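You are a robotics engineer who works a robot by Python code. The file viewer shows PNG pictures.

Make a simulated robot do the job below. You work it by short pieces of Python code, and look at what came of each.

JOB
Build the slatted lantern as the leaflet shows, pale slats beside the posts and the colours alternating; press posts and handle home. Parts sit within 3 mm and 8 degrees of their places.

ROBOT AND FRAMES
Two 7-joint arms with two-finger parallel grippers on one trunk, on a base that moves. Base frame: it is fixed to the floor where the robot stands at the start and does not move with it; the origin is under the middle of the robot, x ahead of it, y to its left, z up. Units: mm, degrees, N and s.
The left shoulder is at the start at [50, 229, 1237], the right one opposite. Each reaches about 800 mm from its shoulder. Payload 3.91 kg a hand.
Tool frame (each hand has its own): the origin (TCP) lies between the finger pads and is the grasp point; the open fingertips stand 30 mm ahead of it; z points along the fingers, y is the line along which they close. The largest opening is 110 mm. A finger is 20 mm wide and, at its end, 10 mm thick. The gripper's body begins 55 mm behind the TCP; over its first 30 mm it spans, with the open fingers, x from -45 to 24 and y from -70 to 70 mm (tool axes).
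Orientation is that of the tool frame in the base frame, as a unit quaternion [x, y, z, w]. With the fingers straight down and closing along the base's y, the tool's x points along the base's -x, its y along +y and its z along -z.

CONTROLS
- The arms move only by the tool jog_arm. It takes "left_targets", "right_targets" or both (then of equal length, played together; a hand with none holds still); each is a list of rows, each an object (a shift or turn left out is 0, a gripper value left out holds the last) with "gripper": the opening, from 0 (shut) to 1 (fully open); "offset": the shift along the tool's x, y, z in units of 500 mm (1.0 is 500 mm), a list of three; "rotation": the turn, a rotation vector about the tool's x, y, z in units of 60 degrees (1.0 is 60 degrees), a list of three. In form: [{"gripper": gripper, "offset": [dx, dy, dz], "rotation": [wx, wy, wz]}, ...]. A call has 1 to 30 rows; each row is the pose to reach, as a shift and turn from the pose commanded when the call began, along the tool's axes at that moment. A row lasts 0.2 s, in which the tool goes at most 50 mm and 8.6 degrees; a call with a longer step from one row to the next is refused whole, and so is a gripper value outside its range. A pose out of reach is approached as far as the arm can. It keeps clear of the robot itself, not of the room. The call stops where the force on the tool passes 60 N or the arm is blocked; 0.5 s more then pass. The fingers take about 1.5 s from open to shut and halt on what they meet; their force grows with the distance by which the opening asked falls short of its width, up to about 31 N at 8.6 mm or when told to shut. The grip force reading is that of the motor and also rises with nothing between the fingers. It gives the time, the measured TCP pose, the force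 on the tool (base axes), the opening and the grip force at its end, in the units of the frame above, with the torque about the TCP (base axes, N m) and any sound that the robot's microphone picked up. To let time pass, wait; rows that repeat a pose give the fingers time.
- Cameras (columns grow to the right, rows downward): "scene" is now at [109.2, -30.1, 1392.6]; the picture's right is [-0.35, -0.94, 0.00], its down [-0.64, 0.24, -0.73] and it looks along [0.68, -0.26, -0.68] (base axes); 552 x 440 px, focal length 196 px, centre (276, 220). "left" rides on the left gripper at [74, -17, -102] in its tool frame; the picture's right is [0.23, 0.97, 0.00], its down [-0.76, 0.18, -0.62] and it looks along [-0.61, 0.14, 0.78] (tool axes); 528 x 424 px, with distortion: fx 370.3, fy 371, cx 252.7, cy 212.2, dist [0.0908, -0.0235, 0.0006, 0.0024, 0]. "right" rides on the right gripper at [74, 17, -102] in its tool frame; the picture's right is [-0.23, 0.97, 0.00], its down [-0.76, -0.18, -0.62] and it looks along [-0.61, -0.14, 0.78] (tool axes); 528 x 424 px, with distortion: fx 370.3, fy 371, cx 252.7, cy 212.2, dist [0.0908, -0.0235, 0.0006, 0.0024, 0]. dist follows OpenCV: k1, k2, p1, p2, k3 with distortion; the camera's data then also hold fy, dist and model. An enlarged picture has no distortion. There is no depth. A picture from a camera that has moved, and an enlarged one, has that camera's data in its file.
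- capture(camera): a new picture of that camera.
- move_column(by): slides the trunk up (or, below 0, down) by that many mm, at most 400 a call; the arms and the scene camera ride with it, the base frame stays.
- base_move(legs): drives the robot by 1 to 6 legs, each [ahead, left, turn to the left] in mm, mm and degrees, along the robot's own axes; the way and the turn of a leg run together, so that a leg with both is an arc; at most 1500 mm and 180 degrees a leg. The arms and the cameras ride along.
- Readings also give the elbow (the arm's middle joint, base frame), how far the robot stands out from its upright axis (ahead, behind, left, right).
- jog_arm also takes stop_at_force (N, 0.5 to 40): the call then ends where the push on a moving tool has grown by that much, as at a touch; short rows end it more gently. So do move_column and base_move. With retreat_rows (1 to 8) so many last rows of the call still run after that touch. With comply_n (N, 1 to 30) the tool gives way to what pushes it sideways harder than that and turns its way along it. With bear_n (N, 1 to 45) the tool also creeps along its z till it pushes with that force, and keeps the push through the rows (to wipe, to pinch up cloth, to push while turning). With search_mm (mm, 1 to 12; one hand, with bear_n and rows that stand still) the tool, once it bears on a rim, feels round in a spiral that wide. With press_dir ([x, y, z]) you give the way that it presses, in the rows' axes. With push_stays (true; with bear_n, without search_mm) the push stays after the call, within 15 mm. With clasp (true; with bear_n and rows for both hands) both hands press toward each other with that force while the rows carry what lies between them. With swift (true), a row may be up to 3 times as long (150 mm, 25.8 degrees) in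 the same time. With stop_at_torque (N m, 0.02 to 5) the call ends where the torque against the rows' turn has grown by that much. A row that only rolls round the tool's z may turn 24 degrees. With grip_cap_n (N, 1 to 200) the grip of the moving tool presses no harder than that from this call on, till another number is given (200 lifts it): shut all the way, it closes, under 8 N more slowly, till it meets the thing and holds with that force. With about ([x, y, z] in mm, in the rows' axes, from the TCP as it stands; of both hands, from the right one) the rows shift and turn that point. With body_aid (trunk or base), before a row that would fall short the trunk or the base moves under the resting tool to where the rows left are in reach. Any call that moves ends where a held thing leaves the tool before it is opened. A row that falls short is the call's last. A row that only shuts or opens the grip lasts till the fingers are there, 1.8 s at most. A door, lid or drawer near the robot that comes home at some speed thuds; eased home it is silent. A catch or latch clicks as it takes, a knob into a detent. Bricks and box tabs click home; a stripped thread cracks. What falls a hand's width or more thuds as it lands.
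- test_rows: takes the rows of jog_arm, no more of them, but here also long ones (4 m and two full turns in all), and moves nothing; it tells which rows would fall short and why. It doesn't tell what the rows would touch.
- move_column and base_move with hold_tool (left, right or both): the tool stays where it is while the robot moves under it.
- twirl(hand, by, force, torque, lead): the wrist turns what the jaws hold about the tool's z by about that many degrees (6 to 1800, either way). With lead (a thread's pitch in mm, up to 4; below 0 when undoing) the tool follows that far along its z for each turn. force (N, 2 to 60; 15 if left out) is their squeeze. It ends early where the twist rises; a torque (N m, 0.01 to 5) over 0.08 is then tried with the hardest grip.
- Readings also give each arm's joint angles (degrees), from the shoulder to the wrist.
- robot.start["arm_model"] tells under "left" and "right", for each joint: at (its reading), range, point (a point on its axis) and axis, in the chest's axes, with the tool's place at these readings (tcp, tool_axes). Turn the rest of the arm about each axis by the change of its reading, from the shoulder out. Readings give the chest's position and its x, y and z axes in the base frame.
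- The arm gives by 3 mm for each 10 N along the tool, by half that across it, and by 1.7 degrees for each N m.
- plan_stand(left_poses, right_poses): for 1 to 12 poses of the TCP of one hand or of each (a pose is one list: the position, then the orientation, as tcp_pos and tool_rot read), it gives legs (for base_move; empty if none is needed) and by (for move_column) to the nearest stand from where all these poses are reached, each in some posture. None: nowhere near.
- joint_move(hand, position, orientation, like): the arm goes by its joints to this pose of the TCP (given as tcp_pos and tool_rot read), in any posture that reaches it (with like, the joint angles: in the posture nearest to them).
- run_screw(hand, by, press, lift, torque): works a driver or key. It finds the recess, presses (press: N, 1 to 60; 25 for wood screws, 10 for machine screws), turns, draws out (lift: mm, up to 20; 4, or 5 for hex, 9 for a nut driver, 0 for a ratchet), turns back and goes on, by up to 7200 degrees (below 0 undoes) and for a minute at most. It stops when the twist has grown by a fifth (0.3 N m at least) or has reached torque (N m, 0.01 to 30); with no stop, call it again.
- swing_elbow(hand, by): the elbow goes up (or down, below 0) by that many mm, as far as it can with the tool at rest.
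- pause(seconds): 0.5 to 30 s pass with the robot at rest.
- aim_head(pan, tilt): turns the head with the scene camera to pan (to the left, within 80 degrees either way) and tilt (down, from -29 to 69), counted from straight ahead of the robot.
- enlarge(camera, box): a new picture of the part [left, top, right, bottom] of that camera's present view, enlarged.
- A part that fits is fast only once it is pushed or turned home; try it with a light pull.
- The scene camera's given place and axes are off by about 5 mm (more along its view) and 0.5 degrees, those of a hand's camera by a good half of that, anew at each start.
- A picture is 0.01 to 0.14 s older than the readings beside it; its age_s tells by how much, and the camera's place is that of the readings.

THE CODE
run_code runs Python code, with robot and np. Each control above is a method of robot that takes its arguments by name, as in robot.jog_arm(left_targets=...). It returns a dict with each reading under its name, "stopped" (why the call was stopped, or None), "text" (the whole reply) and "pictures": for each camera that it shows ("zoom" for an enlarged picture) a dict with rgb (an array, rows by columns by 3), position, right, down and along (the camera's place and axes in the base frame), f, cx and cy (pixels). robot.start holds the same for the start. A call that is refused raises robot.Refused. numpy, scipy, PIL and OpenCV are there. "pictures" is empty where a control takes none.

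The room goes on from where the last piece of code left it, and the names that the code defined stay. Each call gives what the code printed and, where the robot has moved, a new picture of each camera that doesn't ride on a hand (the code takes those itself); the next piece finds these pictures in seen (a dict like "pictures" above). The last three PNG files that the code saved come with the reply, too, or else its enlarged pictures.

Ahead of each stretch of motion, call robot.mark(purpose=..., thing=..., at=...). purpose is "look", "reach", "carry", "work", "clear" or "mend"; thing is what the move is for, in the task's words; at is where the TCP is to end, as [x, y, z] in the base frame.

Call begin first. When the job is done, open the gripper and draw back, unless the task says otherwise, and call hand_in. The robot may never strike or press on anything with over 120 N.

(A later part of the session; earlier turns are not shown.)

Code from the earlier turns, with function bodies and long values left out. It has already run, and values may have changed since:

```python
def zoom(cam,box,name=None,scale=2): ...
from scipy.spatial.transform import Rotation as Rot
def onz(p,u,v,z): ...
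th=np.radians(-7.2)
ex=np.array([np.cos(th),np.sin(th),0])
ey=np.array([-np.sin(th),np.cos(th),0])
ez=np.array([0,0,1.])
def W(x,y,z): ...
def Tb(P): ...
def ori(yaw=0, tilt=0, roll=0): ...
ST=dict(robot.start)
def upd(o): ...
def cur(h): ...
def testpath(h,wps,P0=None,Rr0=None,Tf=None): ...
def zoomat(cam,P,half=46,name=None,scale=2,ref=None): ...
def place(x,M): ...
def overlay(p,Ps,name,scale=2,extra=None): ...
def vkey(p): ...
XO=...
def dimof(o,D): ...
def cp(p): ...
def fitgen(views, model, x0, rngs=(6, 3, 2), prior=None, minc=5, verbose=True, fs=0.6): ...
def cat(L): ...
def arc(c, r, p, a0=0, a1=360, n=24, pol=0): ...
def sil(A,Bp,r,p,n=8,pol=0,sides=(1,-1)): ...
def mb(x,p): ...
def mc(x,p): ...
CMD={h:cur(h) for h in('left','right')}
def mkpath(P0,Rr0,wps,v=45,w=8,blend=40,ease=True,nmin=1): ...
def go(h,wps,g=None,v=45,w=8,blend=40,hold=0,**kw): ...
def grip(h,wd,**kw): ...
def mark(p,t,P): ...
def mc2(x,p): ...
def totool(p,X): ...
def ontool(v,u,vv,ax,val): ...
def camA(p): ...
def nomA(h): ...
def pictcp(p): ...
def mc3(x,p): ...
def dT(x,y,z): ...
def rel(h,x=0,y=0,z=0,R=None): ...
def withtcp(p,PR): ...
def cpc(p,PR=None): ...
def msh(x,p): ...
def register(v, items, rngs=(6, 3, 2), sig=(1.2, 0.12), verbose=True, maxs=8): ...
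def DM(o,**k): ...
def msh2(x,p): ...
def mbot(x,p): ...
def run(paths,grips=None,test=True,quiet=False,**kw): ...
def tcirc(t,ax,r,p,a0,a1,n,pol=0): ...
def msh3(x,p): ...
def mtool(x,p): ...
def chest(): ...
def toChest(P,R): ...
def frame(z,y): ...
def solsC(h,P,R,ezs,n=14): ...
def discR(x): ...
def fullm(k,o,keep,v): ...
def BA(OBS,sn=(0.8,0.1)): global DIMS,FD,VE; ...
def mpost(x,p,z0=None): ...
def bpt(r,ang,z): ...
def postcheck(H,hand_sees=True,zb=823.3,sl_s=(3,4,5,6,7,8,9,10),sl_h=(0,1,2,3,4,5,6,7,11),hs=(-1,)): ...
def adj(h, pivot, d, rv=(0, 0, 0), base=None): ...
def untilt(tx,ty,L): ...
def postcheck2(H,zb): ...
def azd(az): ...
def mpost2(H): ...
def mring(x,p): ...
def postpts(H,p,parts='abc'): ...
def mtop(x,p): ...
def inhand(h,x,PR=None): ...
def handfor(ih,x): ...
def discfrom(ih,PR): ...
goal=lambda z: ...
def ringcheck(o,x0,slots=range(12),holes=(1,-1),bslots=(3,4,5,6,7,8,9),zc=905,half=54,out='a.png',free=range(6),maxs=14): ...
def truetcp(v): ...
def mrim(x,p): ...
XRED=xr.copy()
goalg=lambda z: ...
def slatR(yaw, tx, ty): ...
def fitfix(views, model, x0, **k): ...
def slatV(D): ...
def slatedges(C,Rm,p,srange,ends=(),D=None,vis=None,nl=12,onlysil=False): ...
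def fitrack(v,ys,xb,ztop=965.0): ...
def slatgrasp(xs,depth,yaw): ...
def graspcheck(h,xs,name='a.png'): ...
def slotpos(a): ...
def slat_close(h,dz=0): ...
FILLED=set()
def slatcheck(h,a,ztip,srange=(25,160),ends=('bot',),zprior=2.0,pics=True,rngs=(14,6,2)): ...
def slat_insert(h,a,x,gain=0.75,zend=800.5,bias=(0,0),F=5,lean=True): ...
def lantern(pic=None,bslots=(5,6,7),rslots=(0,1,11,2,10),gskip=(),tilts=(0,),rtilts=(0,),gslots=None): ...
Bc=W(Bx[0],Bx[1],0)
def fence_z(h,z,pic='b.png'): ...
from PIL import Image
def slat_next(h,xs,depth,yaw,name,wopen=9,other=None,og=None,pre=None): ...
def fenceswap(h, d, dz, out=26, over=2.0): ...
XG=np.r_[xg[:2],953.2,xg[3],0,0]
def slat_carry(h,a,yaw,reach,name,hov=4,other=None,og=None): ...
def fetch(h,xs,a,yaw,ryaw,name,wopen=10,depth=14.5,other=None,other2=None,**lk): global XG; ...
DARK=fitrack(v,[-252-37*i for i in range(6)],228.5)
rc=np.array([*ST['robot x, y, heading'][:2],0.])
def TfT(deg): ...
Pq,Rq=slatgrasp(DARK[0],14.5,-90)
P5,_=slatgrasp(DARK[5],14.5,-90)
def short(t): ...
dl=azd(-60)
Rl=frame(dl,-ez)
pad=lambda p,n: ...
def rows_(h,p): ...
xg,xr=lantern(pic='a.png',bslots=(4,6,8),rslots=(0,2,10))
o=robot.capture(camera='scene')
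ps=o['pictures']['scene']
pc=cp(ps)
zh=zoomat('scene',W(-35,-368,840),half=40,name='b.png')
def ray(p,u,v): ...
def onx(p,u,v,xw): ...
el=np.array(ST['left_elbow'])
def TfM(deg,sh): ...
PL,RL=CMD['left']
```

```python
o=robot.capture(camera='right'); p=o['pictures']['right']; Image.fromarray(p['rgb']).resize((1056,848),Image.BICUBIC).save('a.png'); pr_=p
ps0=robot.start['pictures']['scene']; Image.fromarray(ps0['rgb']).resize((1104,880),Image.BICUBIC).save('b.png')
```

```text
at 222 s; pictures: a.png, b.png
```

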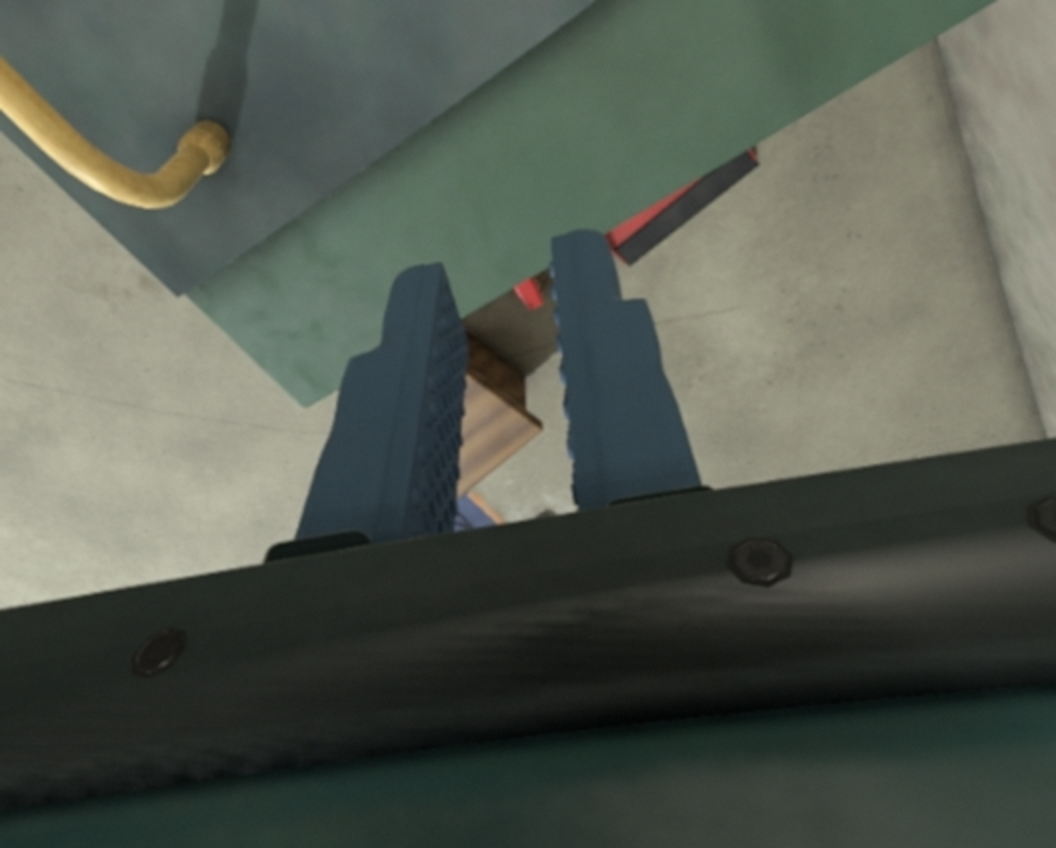

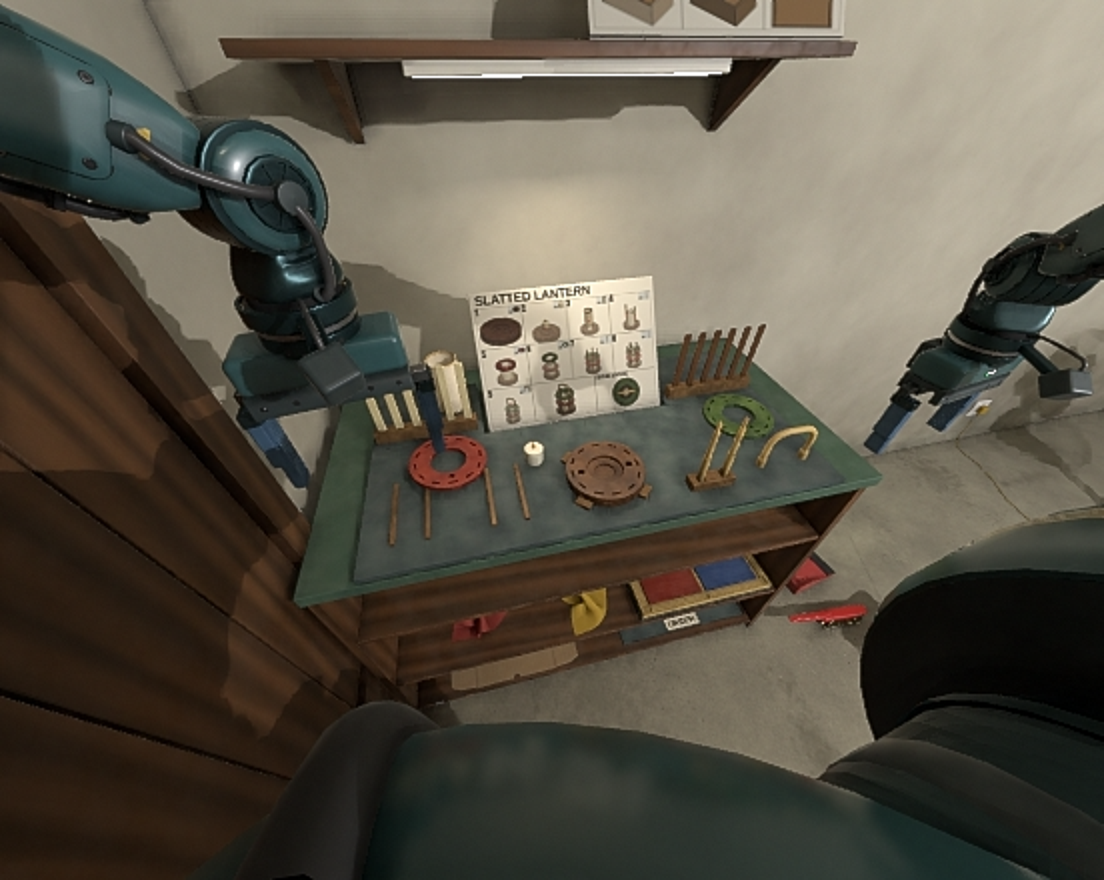

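```python
mark('reach','dark slat',Pq)
o=upd(robot.base_move(legs=[[0,-70,18]])); print(o['stopped'],ST['robot x, y, heading'],Tb(np.r_[ST['robot x, y, heading'][:2],0]),ST['stands out'])
o=upd(robot.aim_head(pan=-6,tilt=50))
for h in ('left','right'): CMD[h]=cur(h); print(h,Tb(CMD[h][0]),Tb(np.array(ST[h+'_elbow'])),ST[h+'_contact_force'])
z=zoomat('scene',W(13,2,890),half=48,name='a.png')
vs=register(cp(z),[(XO['base'],DM('base',slots=[4,6,8],holes=())),(XG,DM('green',slots=[0,2,4,6,8,10],holes=()))],maxs=40)
overlay(vs,[vs['m'][0][vs['m'][2]]],'a.png')
```

```text
None [142.3, -323.5, 0.6] [-415.01  -63.52    0.  ] [646.0, 295.0, 587.0, 487.0]
left [ -90.44  107.11 1050.9 ] [-368.13  470.97 1181.2 ] [-0.6, -0.1, -0.3]
right [ 214.76 -346.01 1032.2 ] [ -70.22 -443.09 1262.3 ] [0.3, 0.4, 0.0]
reg scene shift [ 0.52 -2.44 -0.73] [ 0.05 -0.32 -0.28] n 116 rms 0.19
at 225 s; pictures: scene, a.png
```

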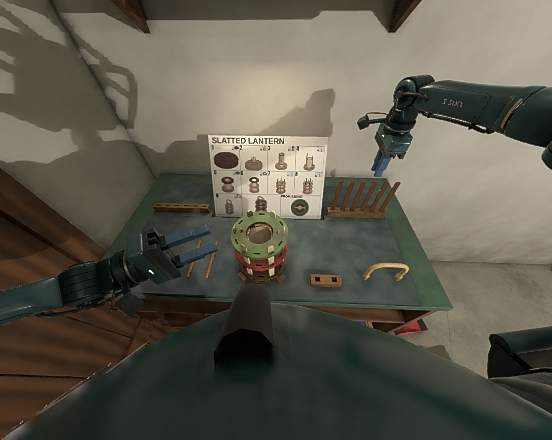

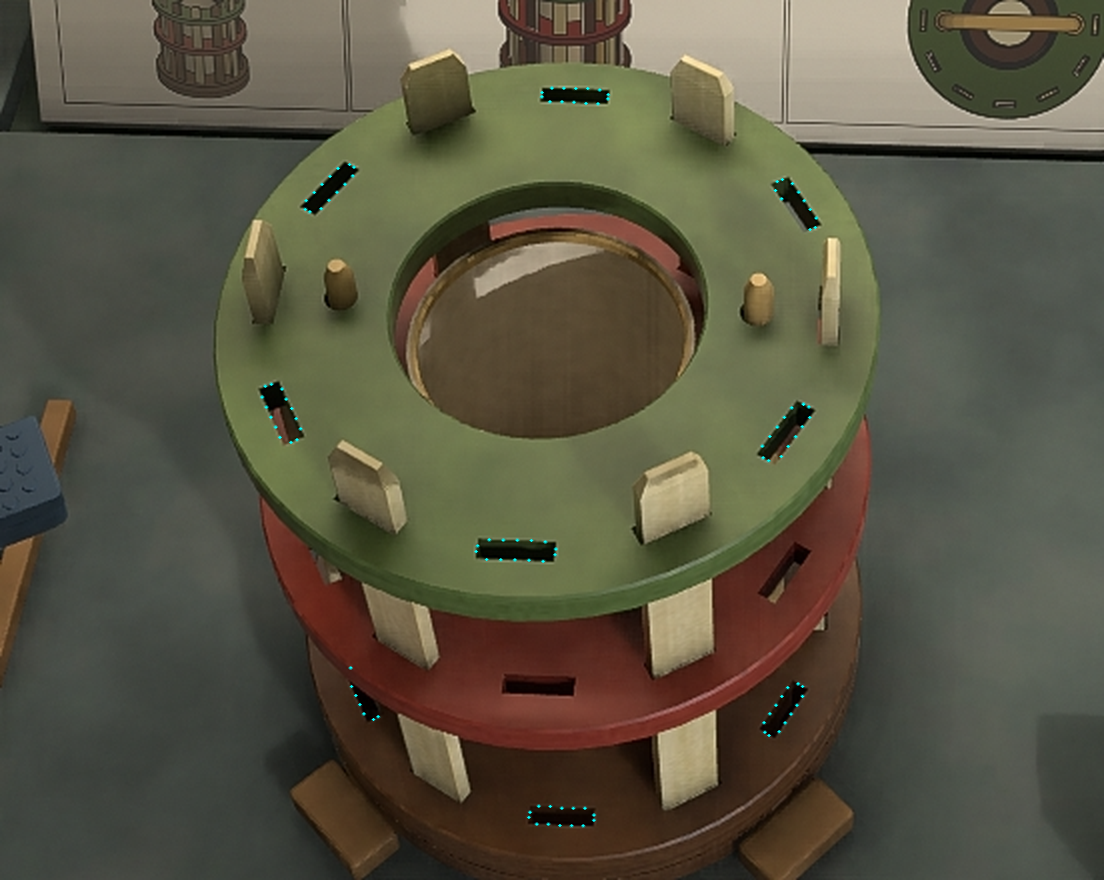

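```python
print(th,ex,ey)
for h,n in (('left','a.png'),('right','b.png')):
    o=robot.capture(camera=h); Image.fromarray(o['pictures'][h]['rgb']).resize((1056,848),Image.BICUBIC).save(n)
```

```text
-0.12566370614359174 [ 0.99 -0.13  0.  ] [0.13 0.99 0.  ]
at 225 s; pictures: a.png, b.png
```

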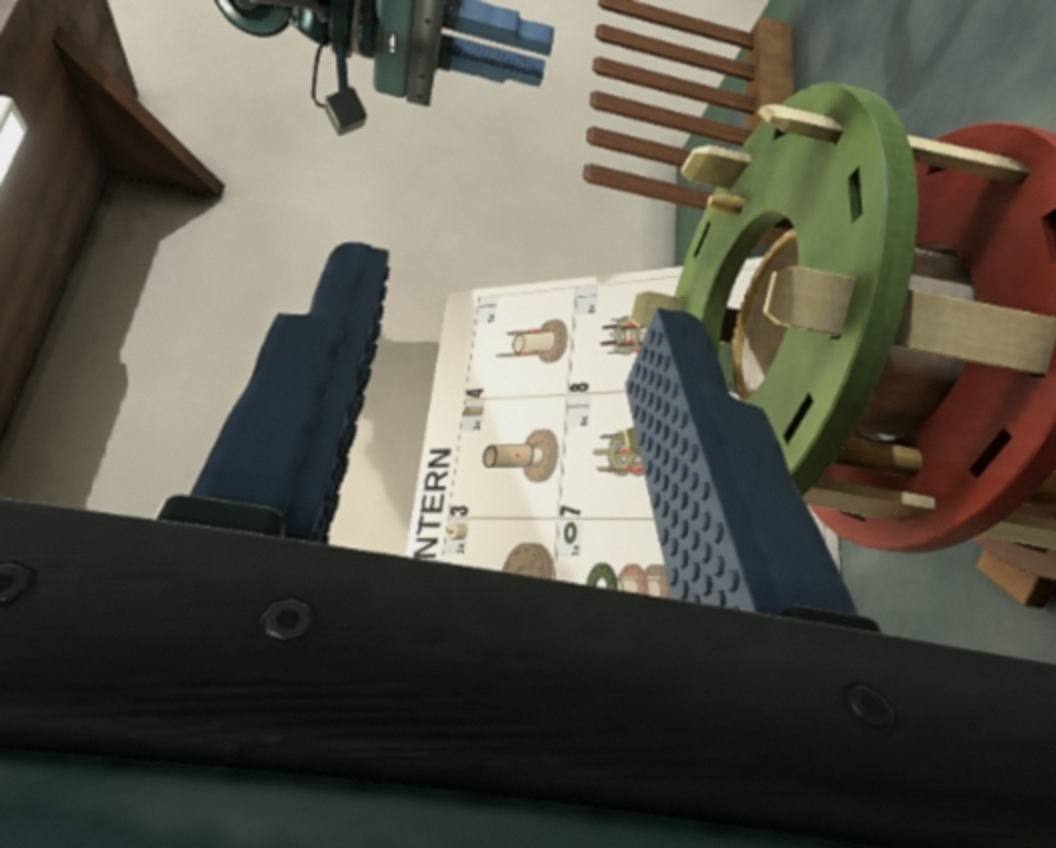

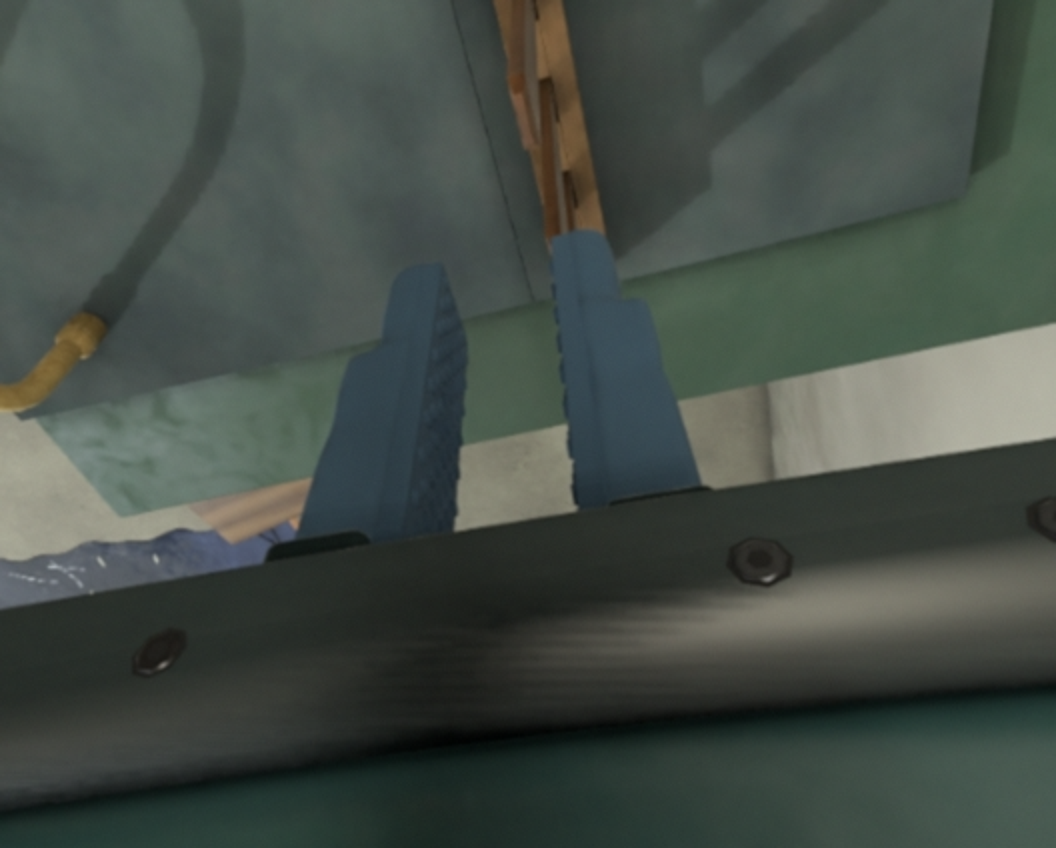

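```python
import cv2
def ray(p,u,v):
    if p.get('dist') is not None:
        K=np.array([[p['f'],0,p['cx']],[0,p['fy'],p['cy']],[0,0,1]]); x,y=cv2.undistortPoints(np.array([[[u,v]]],float),K,np.array(p['dist']))[0,0]
    else: x,y=(u-p['cx'])/p['f'],(v-p['cy'])/p['f']
    return np.array(p['position']),np.array(p['along'])+np.array(p['right'])*x+np.array(p['down'])*y
def moved(x,M):
    Q=Rot.from_euler('z',x[2],degrees=True); return (Q.apply(M[0]-Bc)+Bc+dT(x[0],x[1],x[3]),Q.apply(M[1]),Q.apply(M[2]),M[3])
def Mlant(p,bs=(6,8),gs=(0,2,4,6,8,10),rs=(0,2)):
    L=[]
    if bs: L.append(place(XO['base'],DM('base',slots=bs,holes=())))
    if gs: L.append(place(XG,DM('green',slots=gs,holes=())))
    if rs: L.append(place(XRED,DM('red',slots=rs,holes=())))
    M=cat(L); return M+[np.ones(len(M[0]))]
def Mdark(p,idx=range(6),sr=(10,128)): return cat([slatedges(W(*DARK[i][:3]),slatR(DARK[i][3],DARK[i][0]-DARK[i][4],DARK[i][5]),p,sr,('top',),None,None,onlysil=True) for i in idx])
XG=np.r_[xg[:2],953.2,xg[3],0,0]; XRED=np.r_[xr[:2],891.3,xr[3],0,0]
v1=cp(zoomat('scene',W(13,2,890),half=48)); v2=cp(zoomat('scene',W(228,-345,890),half=48))
v1['M']=Mlant(v1); v2['M']=Mdark(v2)
xs_=fitgen([v1,v2],lambda x,p:moved(x,p['M']),[0,0,0,0],rngs=(10,5,2),minc=3)
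overlay(v2,[moved(xs_,v2['M'])[0]],'a.png')
v3=cp(zoomat('left',W(-20,20,930),half=130)); v4=cp(zoomat('left',W(228,-330,900),half=90))
v3['M']=Mlant(v3,bs=(),gs=(4,6,8),rs=(10,)); v4['M']=Mdark(v4,range(5),(10,70))
xl_=fitgen([v3,v4],lambda x,p:moved(x,p['M']),xs_,rngs=(10,5,2),minc=3)
overlay(v3,[moved(xl_,v3['M'])[0]],'b.png'); overlay(v4,[moved(xl_,v4['M'])[0]],'c.png')
```

```text
[-0.1  -0.4   0.07 -0.31] sd [0.07 0.04 0.01 0.08] n 367 inl 356 med 0.22
[-0.63  0.62 -0.01  1.86] sd [0.08 0.07 0.01 0.05] n 245 inl 245 med 0.18
at 225 s; pictures: a.png, b.png, c.png
```

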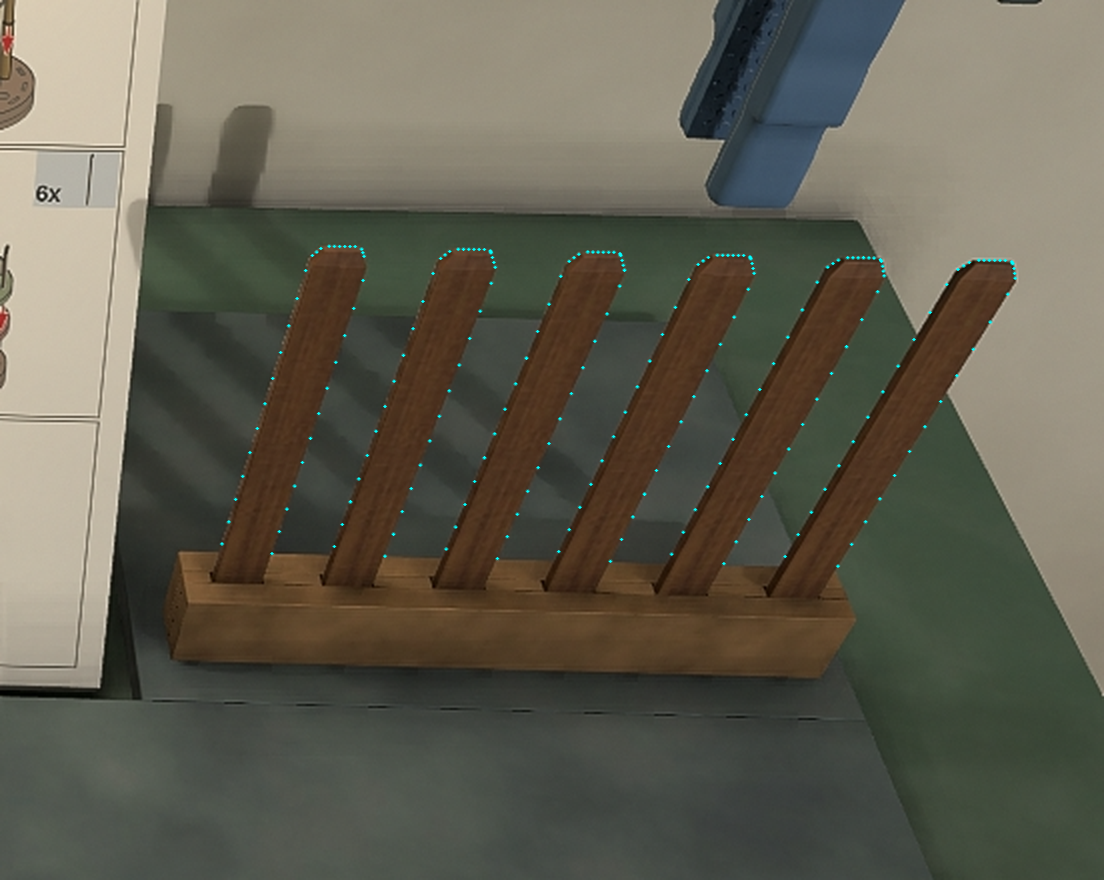

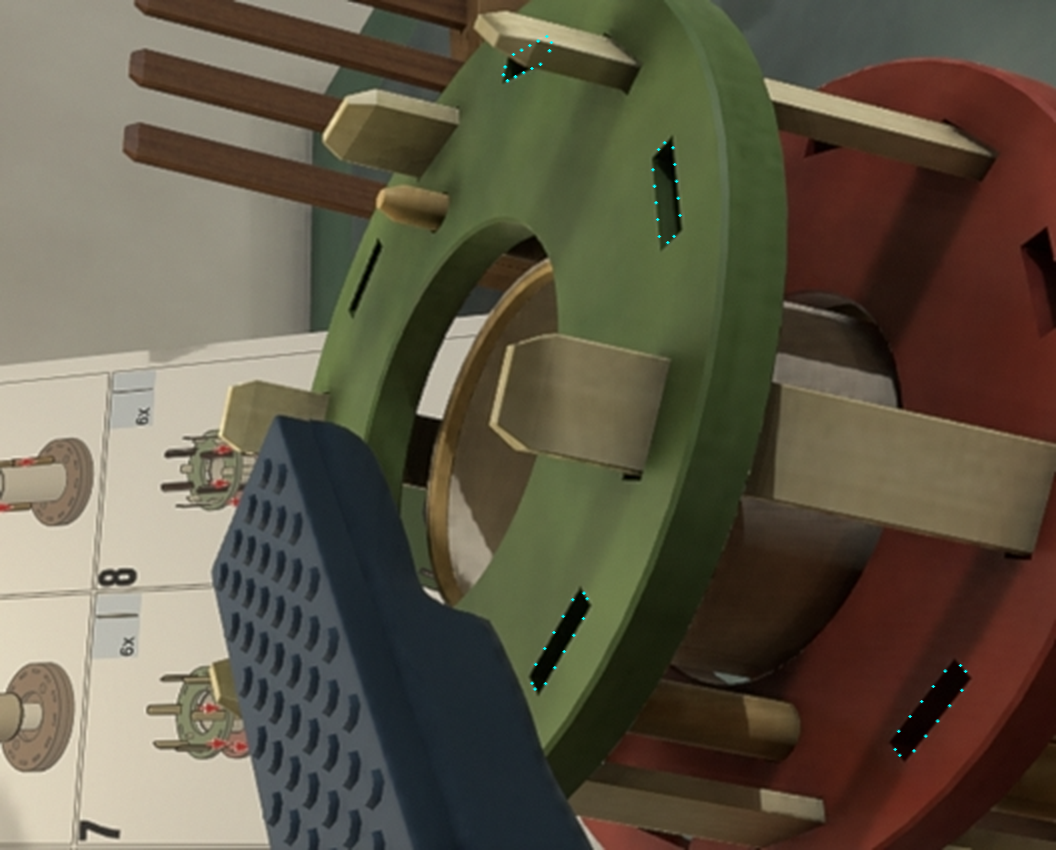

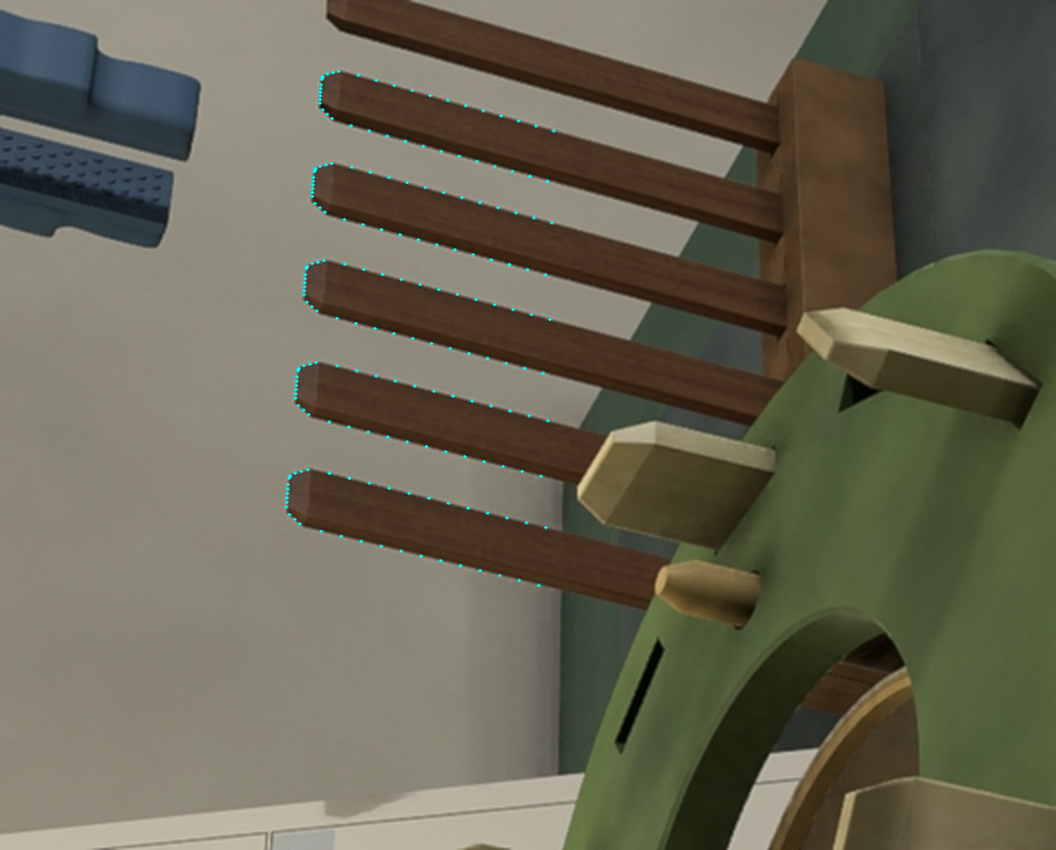

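```python
for x_ in DARK: x_[4]=x_[0]+2.9
PL,RL=CMD['left']; PR,RR=CMD['right']
Pq,Rq=slatgrasp(DARK[0],14.5,-90)
mark('reach','dark slat',Pq)
pr=mkpath(PR,RR,[(W(*Tb(Pq)[:2],1030),Rq,30),(Pq,Rq,14)],blend=16)
pl=mkpath(PL,RL,[(Bc-152*dl+ez*1000,Rl,35),(Bc-135*dl+ez*933.5,Rl,30),(Bc-94*dl+ez*933.5,Rl,12)],blend=14)
print(len(pl),len(pr)); print(np.array([[np.linalg.norm((p[0]-Bc)[:2]),p[0][2]] for p in pl]).round(0).tolist())
o=run({'left':pl,'right':pr},{'left':52,'right':20})
xq=graspcheck('right',DARK[0])
dz=fence_z('left',zoomat('left',Bc-70*dl+ez*922,half=200)); print('true z',Tb(CMD['left'][0])[2]+dz)
xg,xr=lantern(pic='c.png',bslots=(6,8),rslots=(0,2),gskip=(4,))
```

```text
9 8
[[148.0, 1036.0], [151.0, 1010.0], [148.0, 983.0], [141.0, 956.0], [134.0, 939.0], [122.0, 934.0], [110.0, 934.0], [99.0, 934.0], [94.0, 934.0]]
 err left [ 0.13  0.87 -0.3 ] [ 0.19 -0.13  0.04]
 err right [-0.92 -0.72  0.91] [ 0.16 -0.01 -0.2 ]
t=227.3 stopped=None
 left: T[-33.24  83.59 933.2 ] F[0.3 0.  1.1] Tq[ 0.   -0.01  0.03] w=51.9 g=0.0 q=[  45.   55.  -93.  101. -146.  -34.  -74.] el=[-298.  426. 1103.]
 right: T[ 226.31 -253.13  981.4 ] F[-0.3 -1.1 -0.5] Tq[-0.01  0.   -0.01] w=19.6 g=0.1 q=[  90.   29. -107.   51.  -79.   77.  -60.] el=[ -41. -379. 1233.]
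[ 224.98 -251.62  964.99    0.09   -3.22    0.55] sd [0.22 0.74 0.1  0.31 0.19 0.49] n 37 inl 32 med 0.13
hand [ 227.23 -252.41  980.49]
[-0.18] sd [0.04] n 48 inl 26 med 0.92
hand is above its bookkeeping by 0.1811371744677431
true z 933.6811371744677
green [ -0.5    0.6  953.36  -0.29  -0.08   0.  ] 67 / 70 | red [  0.44   0.2  891.3   -0.5    0.15  -1.58] 26 / 28 | cam [-0.13 -0.08  0.34]
at 227 s; pictures: scene, a.png, b.png, c.png
```

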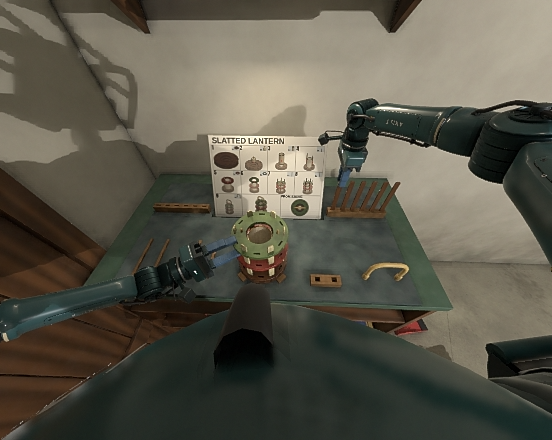

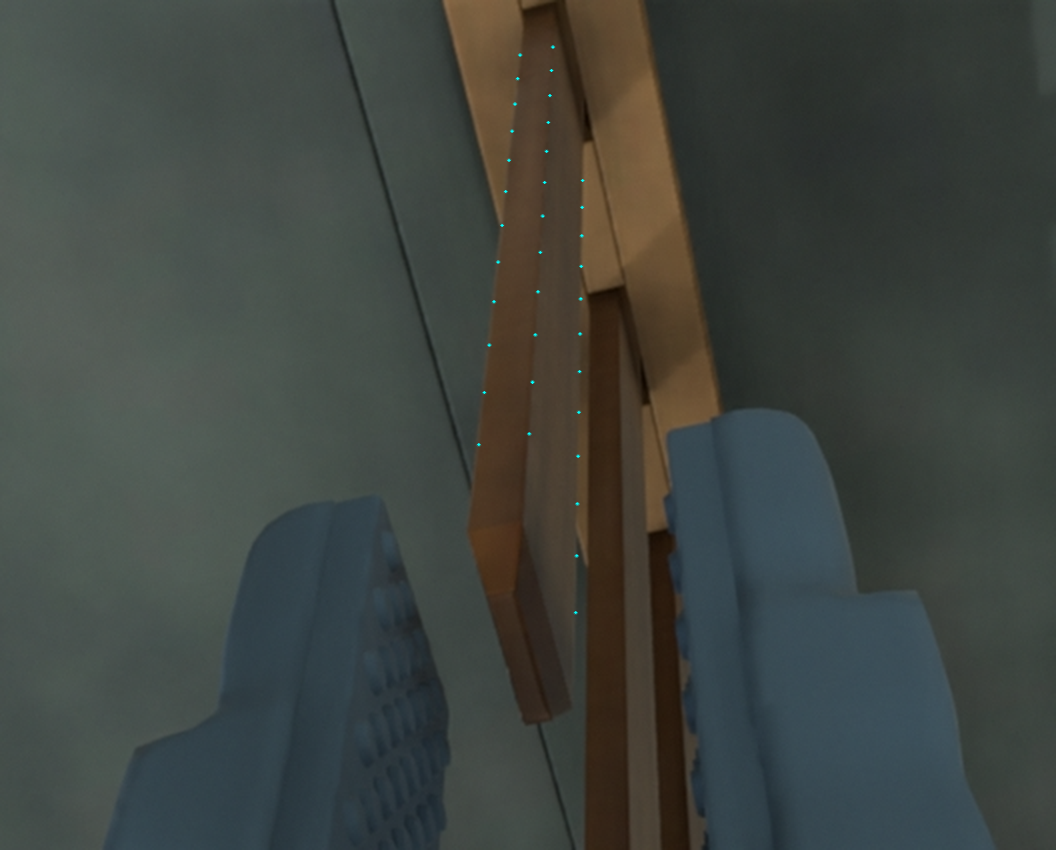

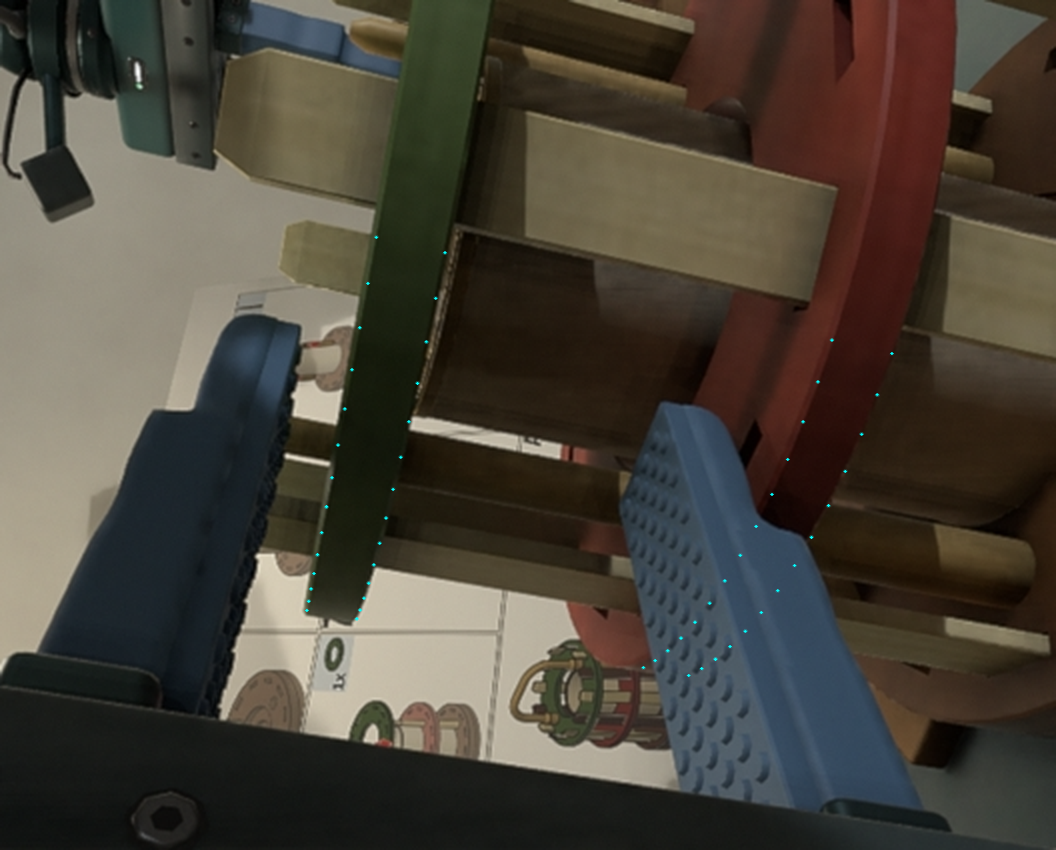

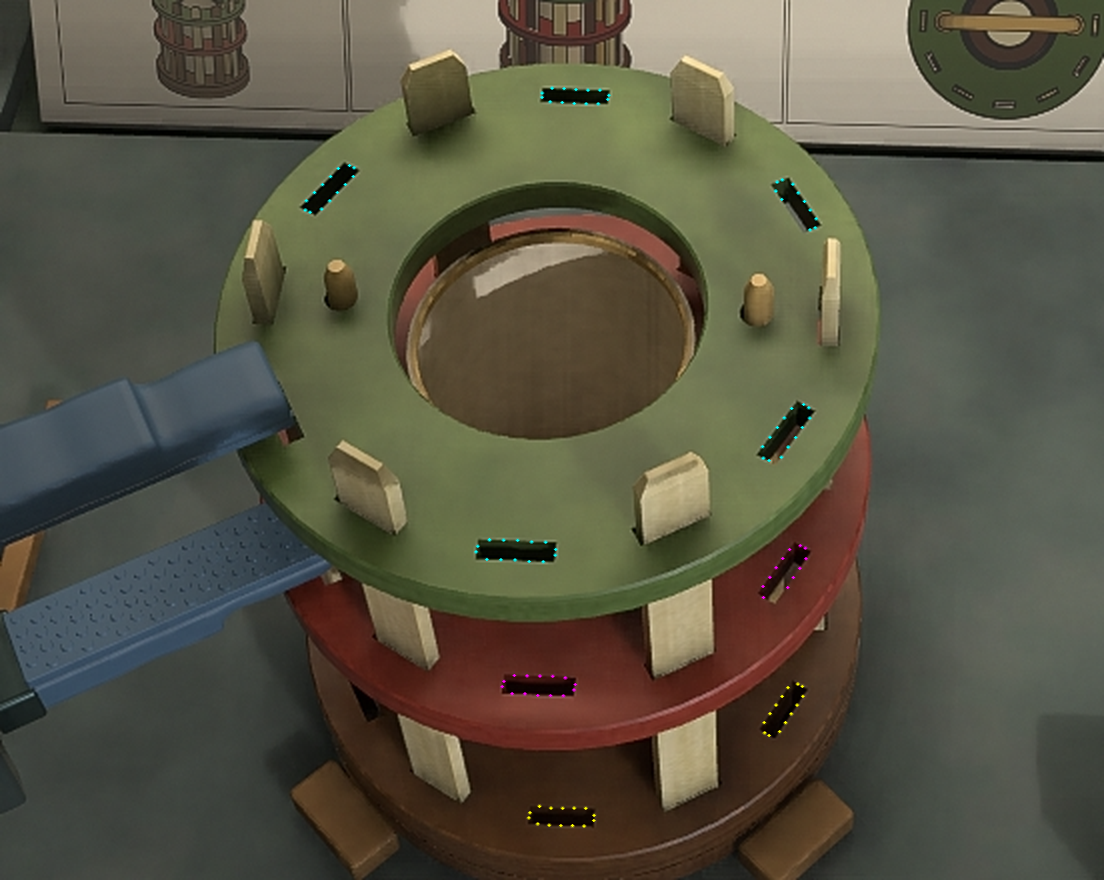

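```python
XG=np.r_[xg[:2],953.2,xg[3],0,0]
slat_close('right')
slat_carry('right',0,-90,187.5,'dark slat',other={'left':[rel('left',0,0,-2),rel('left',0,0,-4),rel('left',0,0,-5.2)]})
dz=fence_z('left',zoomat('left',Bc-70*dl+ez*922,half=200),pic='c.png'); print('true z',Tb(CMD['left'][0])[2]+dz)
x=slatcheck('right',0,957.4)[0]
```

```text
w 2.8 g 31.1 F [-0.4, -0.1, 0.4]
 err right [ 0.95  0.6  -0.1 ] [ 0.17  0.15 -0.07]
 err left [ 0.95  1.57 -1.4 ] [ 0.19 -0.13 -0.12]
t=231.5 stopped=None
 right: T[  80.      1.84 1144.6 ] F[ 0.3 -1.   0.3] Tq[-0.02 -0.01  0.05] w=2.8 g=31.3 q=[ 108.    9. -100.   73.  -70.   89.  -19.] el=[ -38. -275. 1338.]
 left: T[-32.42  84.3  926.9 ] F[ 0.9  0.3 -0.5] Tq[ 0.   -0.01  0.02] w=51.9 g=0.1 q=[  44.   55.  -93.  100. -147.  -34.  -74.] el=[-302.  426. 1100.]
[-0.16] sd [0.05] n 44 inl 30 med 0.61
hand is above its bookkeeping by 0.16463305729831335
true z 928.4646330572982
reg n 45 36 scene [-0.79 -0.54 -0.28 -0.04  0.02 -0.11] hand [-0.55 -0.1  -0.65  0.03 -0.04 -0.08]
[ 78.98   2.6  956.27  -0.05  -0.49   0.33] sd [0.03 0.05 0.16 0.12 0.07 0.14] n 122 inl 115 med 0.19
tip: radial -0.08 tangential 1.35 height 3.07 | lean/170: radial -0.49 tangential 0.32 | yaw 0.54
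at 231 s; pictures: scene, c.png, a.png, b.png
```

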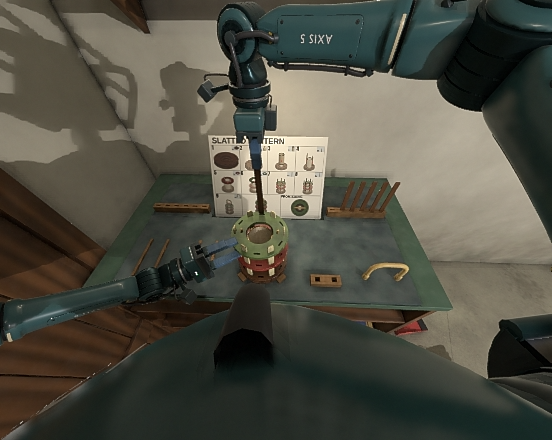

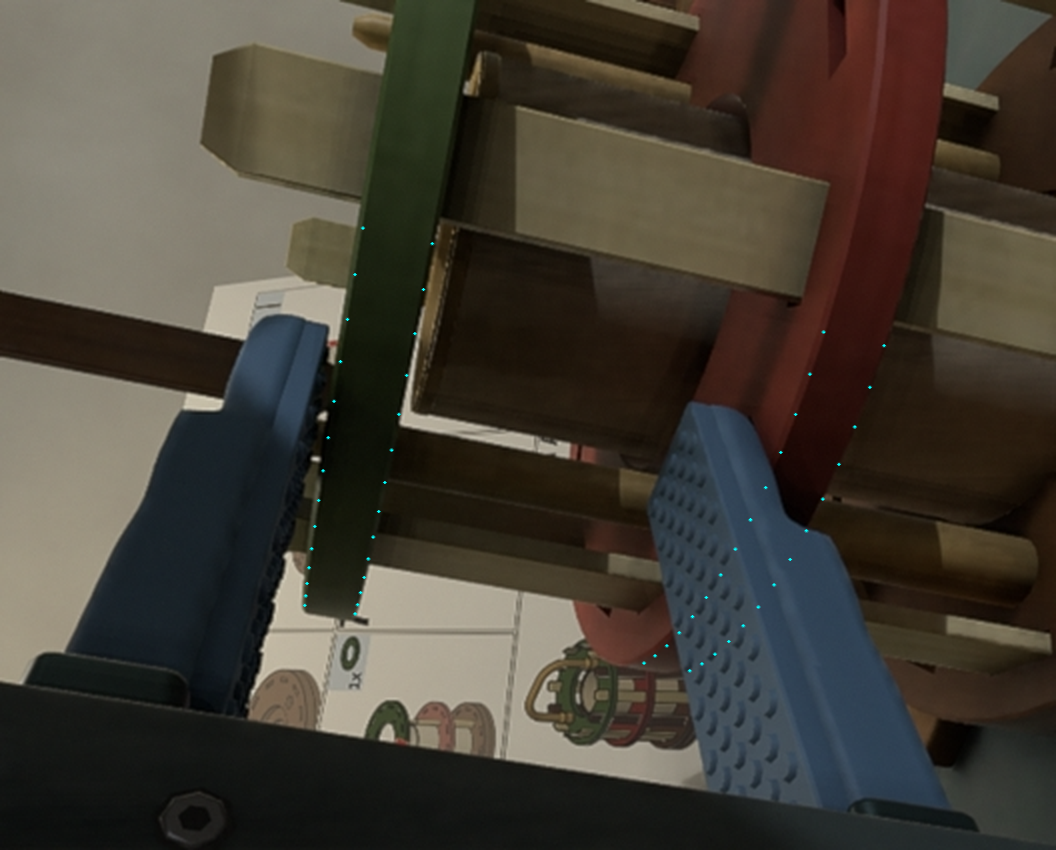

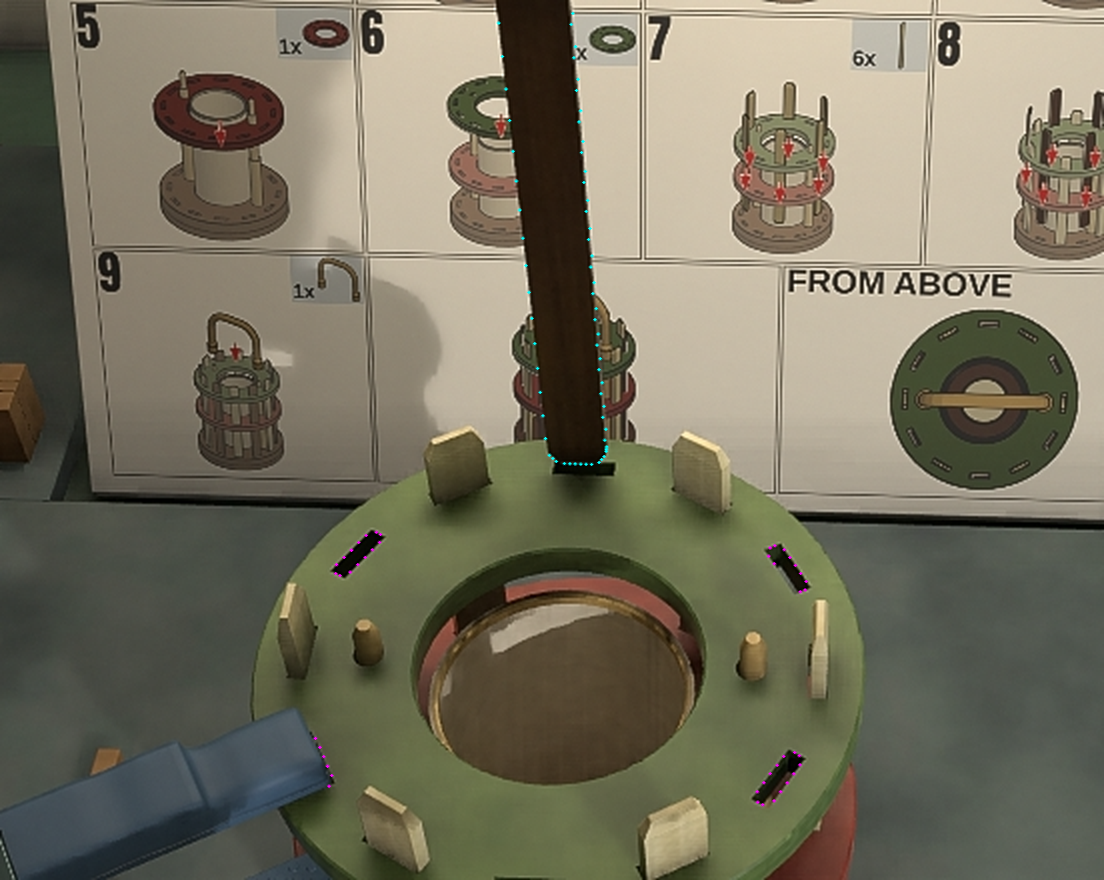

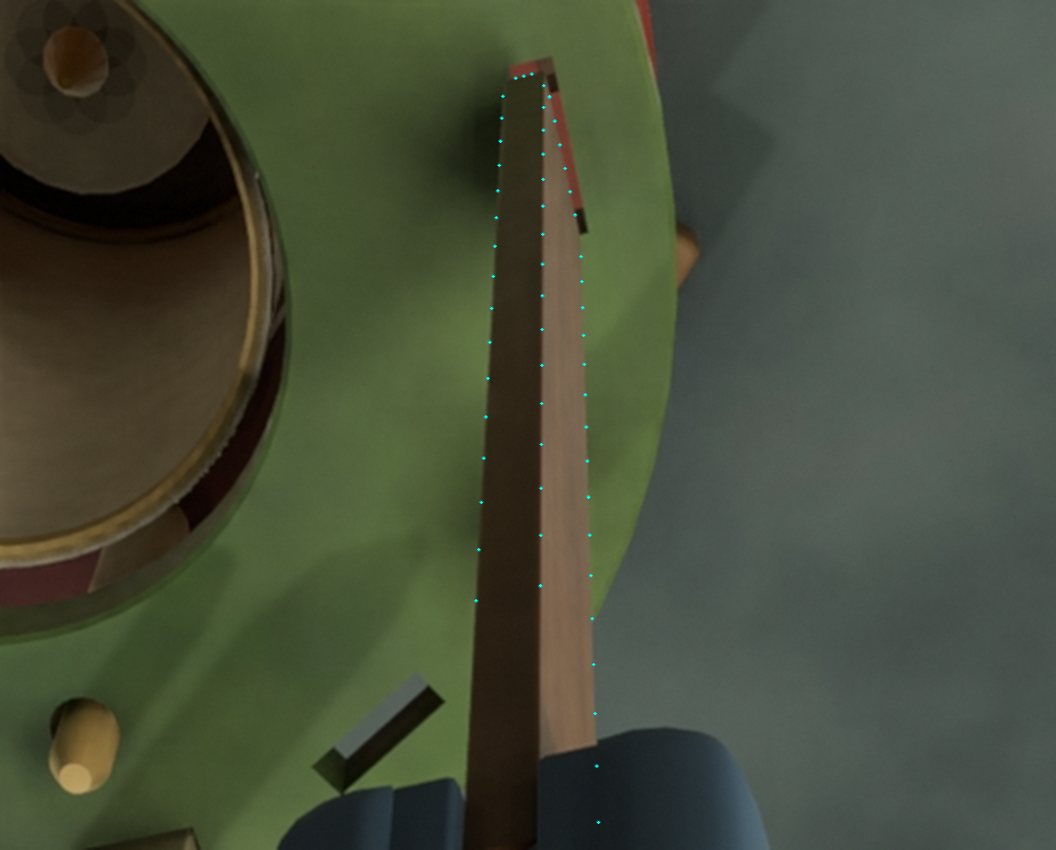

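```python
o,zt=slat_insert('right',0,x)
xg,xr=lantern(pic='a.png',bslots=(6,8),rslots=(0,2),gskip=(4,0))
```

```text
err right [-0.11  1.16  3.08] [-0.02 -0.04  0.04]
t=239.5 stopped=None
 right: T[ 79.43   0.76 992.  ] F[-0.3 -0.1  3.6] Tq[-0.01 -0.02 -0.01] w=2.8 g=31.3 q=[  95.    9. -109.   75.  -80.   74.  -17.] el=[ -26. -270. 1259.]
tip z about 803.6
green [ -0.26   0.36 953.39  -0.5   -0.06  -0.01] 53 / 56 | red [ -0.03   0.12 891.3   -0.49  -0.04  -0.25] 26 / 28 | cam [-0.1  -0.1   0.27]
at 240 s; pictures: scene, a.png
```

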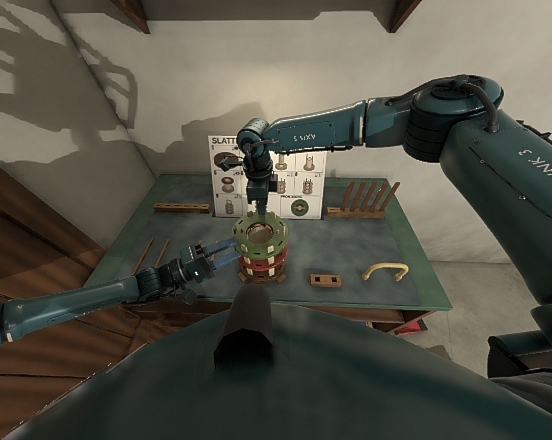

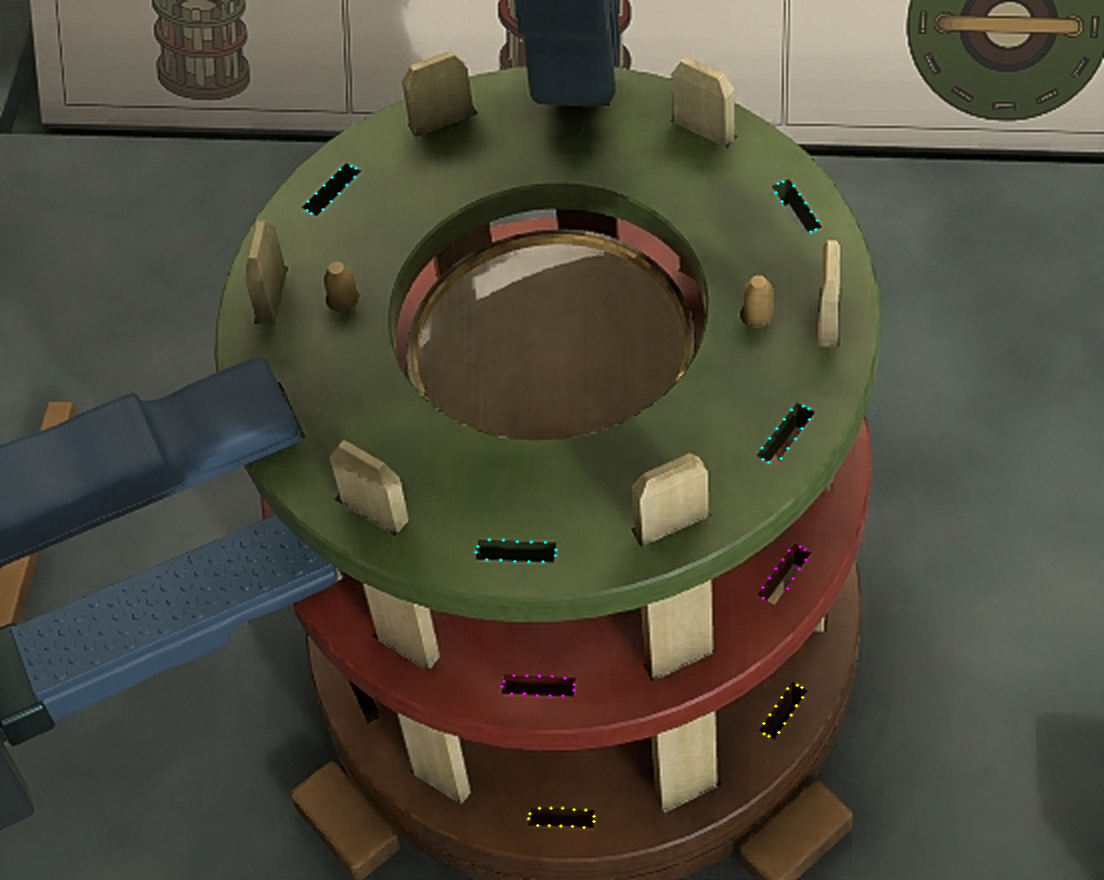

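```python
FILLED.add(0)
XG=np.r_[xg[:2],953.2,xg[3],0,0]
z=zoomat('scene',W(13,2,890),half=48); vs=register(cp(z),[(XG,DM('green',slots=[2,6,8,10],holes=()))])
def rims(x,p,xg_=None):
    c=W(*(XG if xg_ is None else xg_)[:3])
    return cat([arc(c+ez*x[2],x[0],p,-80,80,20),arc(c+ez*x[3],x[1],p,95,265,30)])
xr_=fitgen([vs],rims,[36.7,77.4,0,-0.5],rngs=(4,2),prior=[2,2,0.3,0.3],minc=3); overlay(vs,[rims(xr_,vs)[0]],'a.png')
z=zoomat('right',slotpos(0),half=200,name='b.png')
```

```text
reg scene shift [ 0.3  -0.14 -0.2 ] [ 0.02 -0.07 -0.08] n 53 rms 0.15
[37.54 77.33  0.15 -0.23] sd [0.13 0.22 0.27 0.33] n 51 inl 46 med 0.27
at 240 s; pictures: a.png, b.png
```

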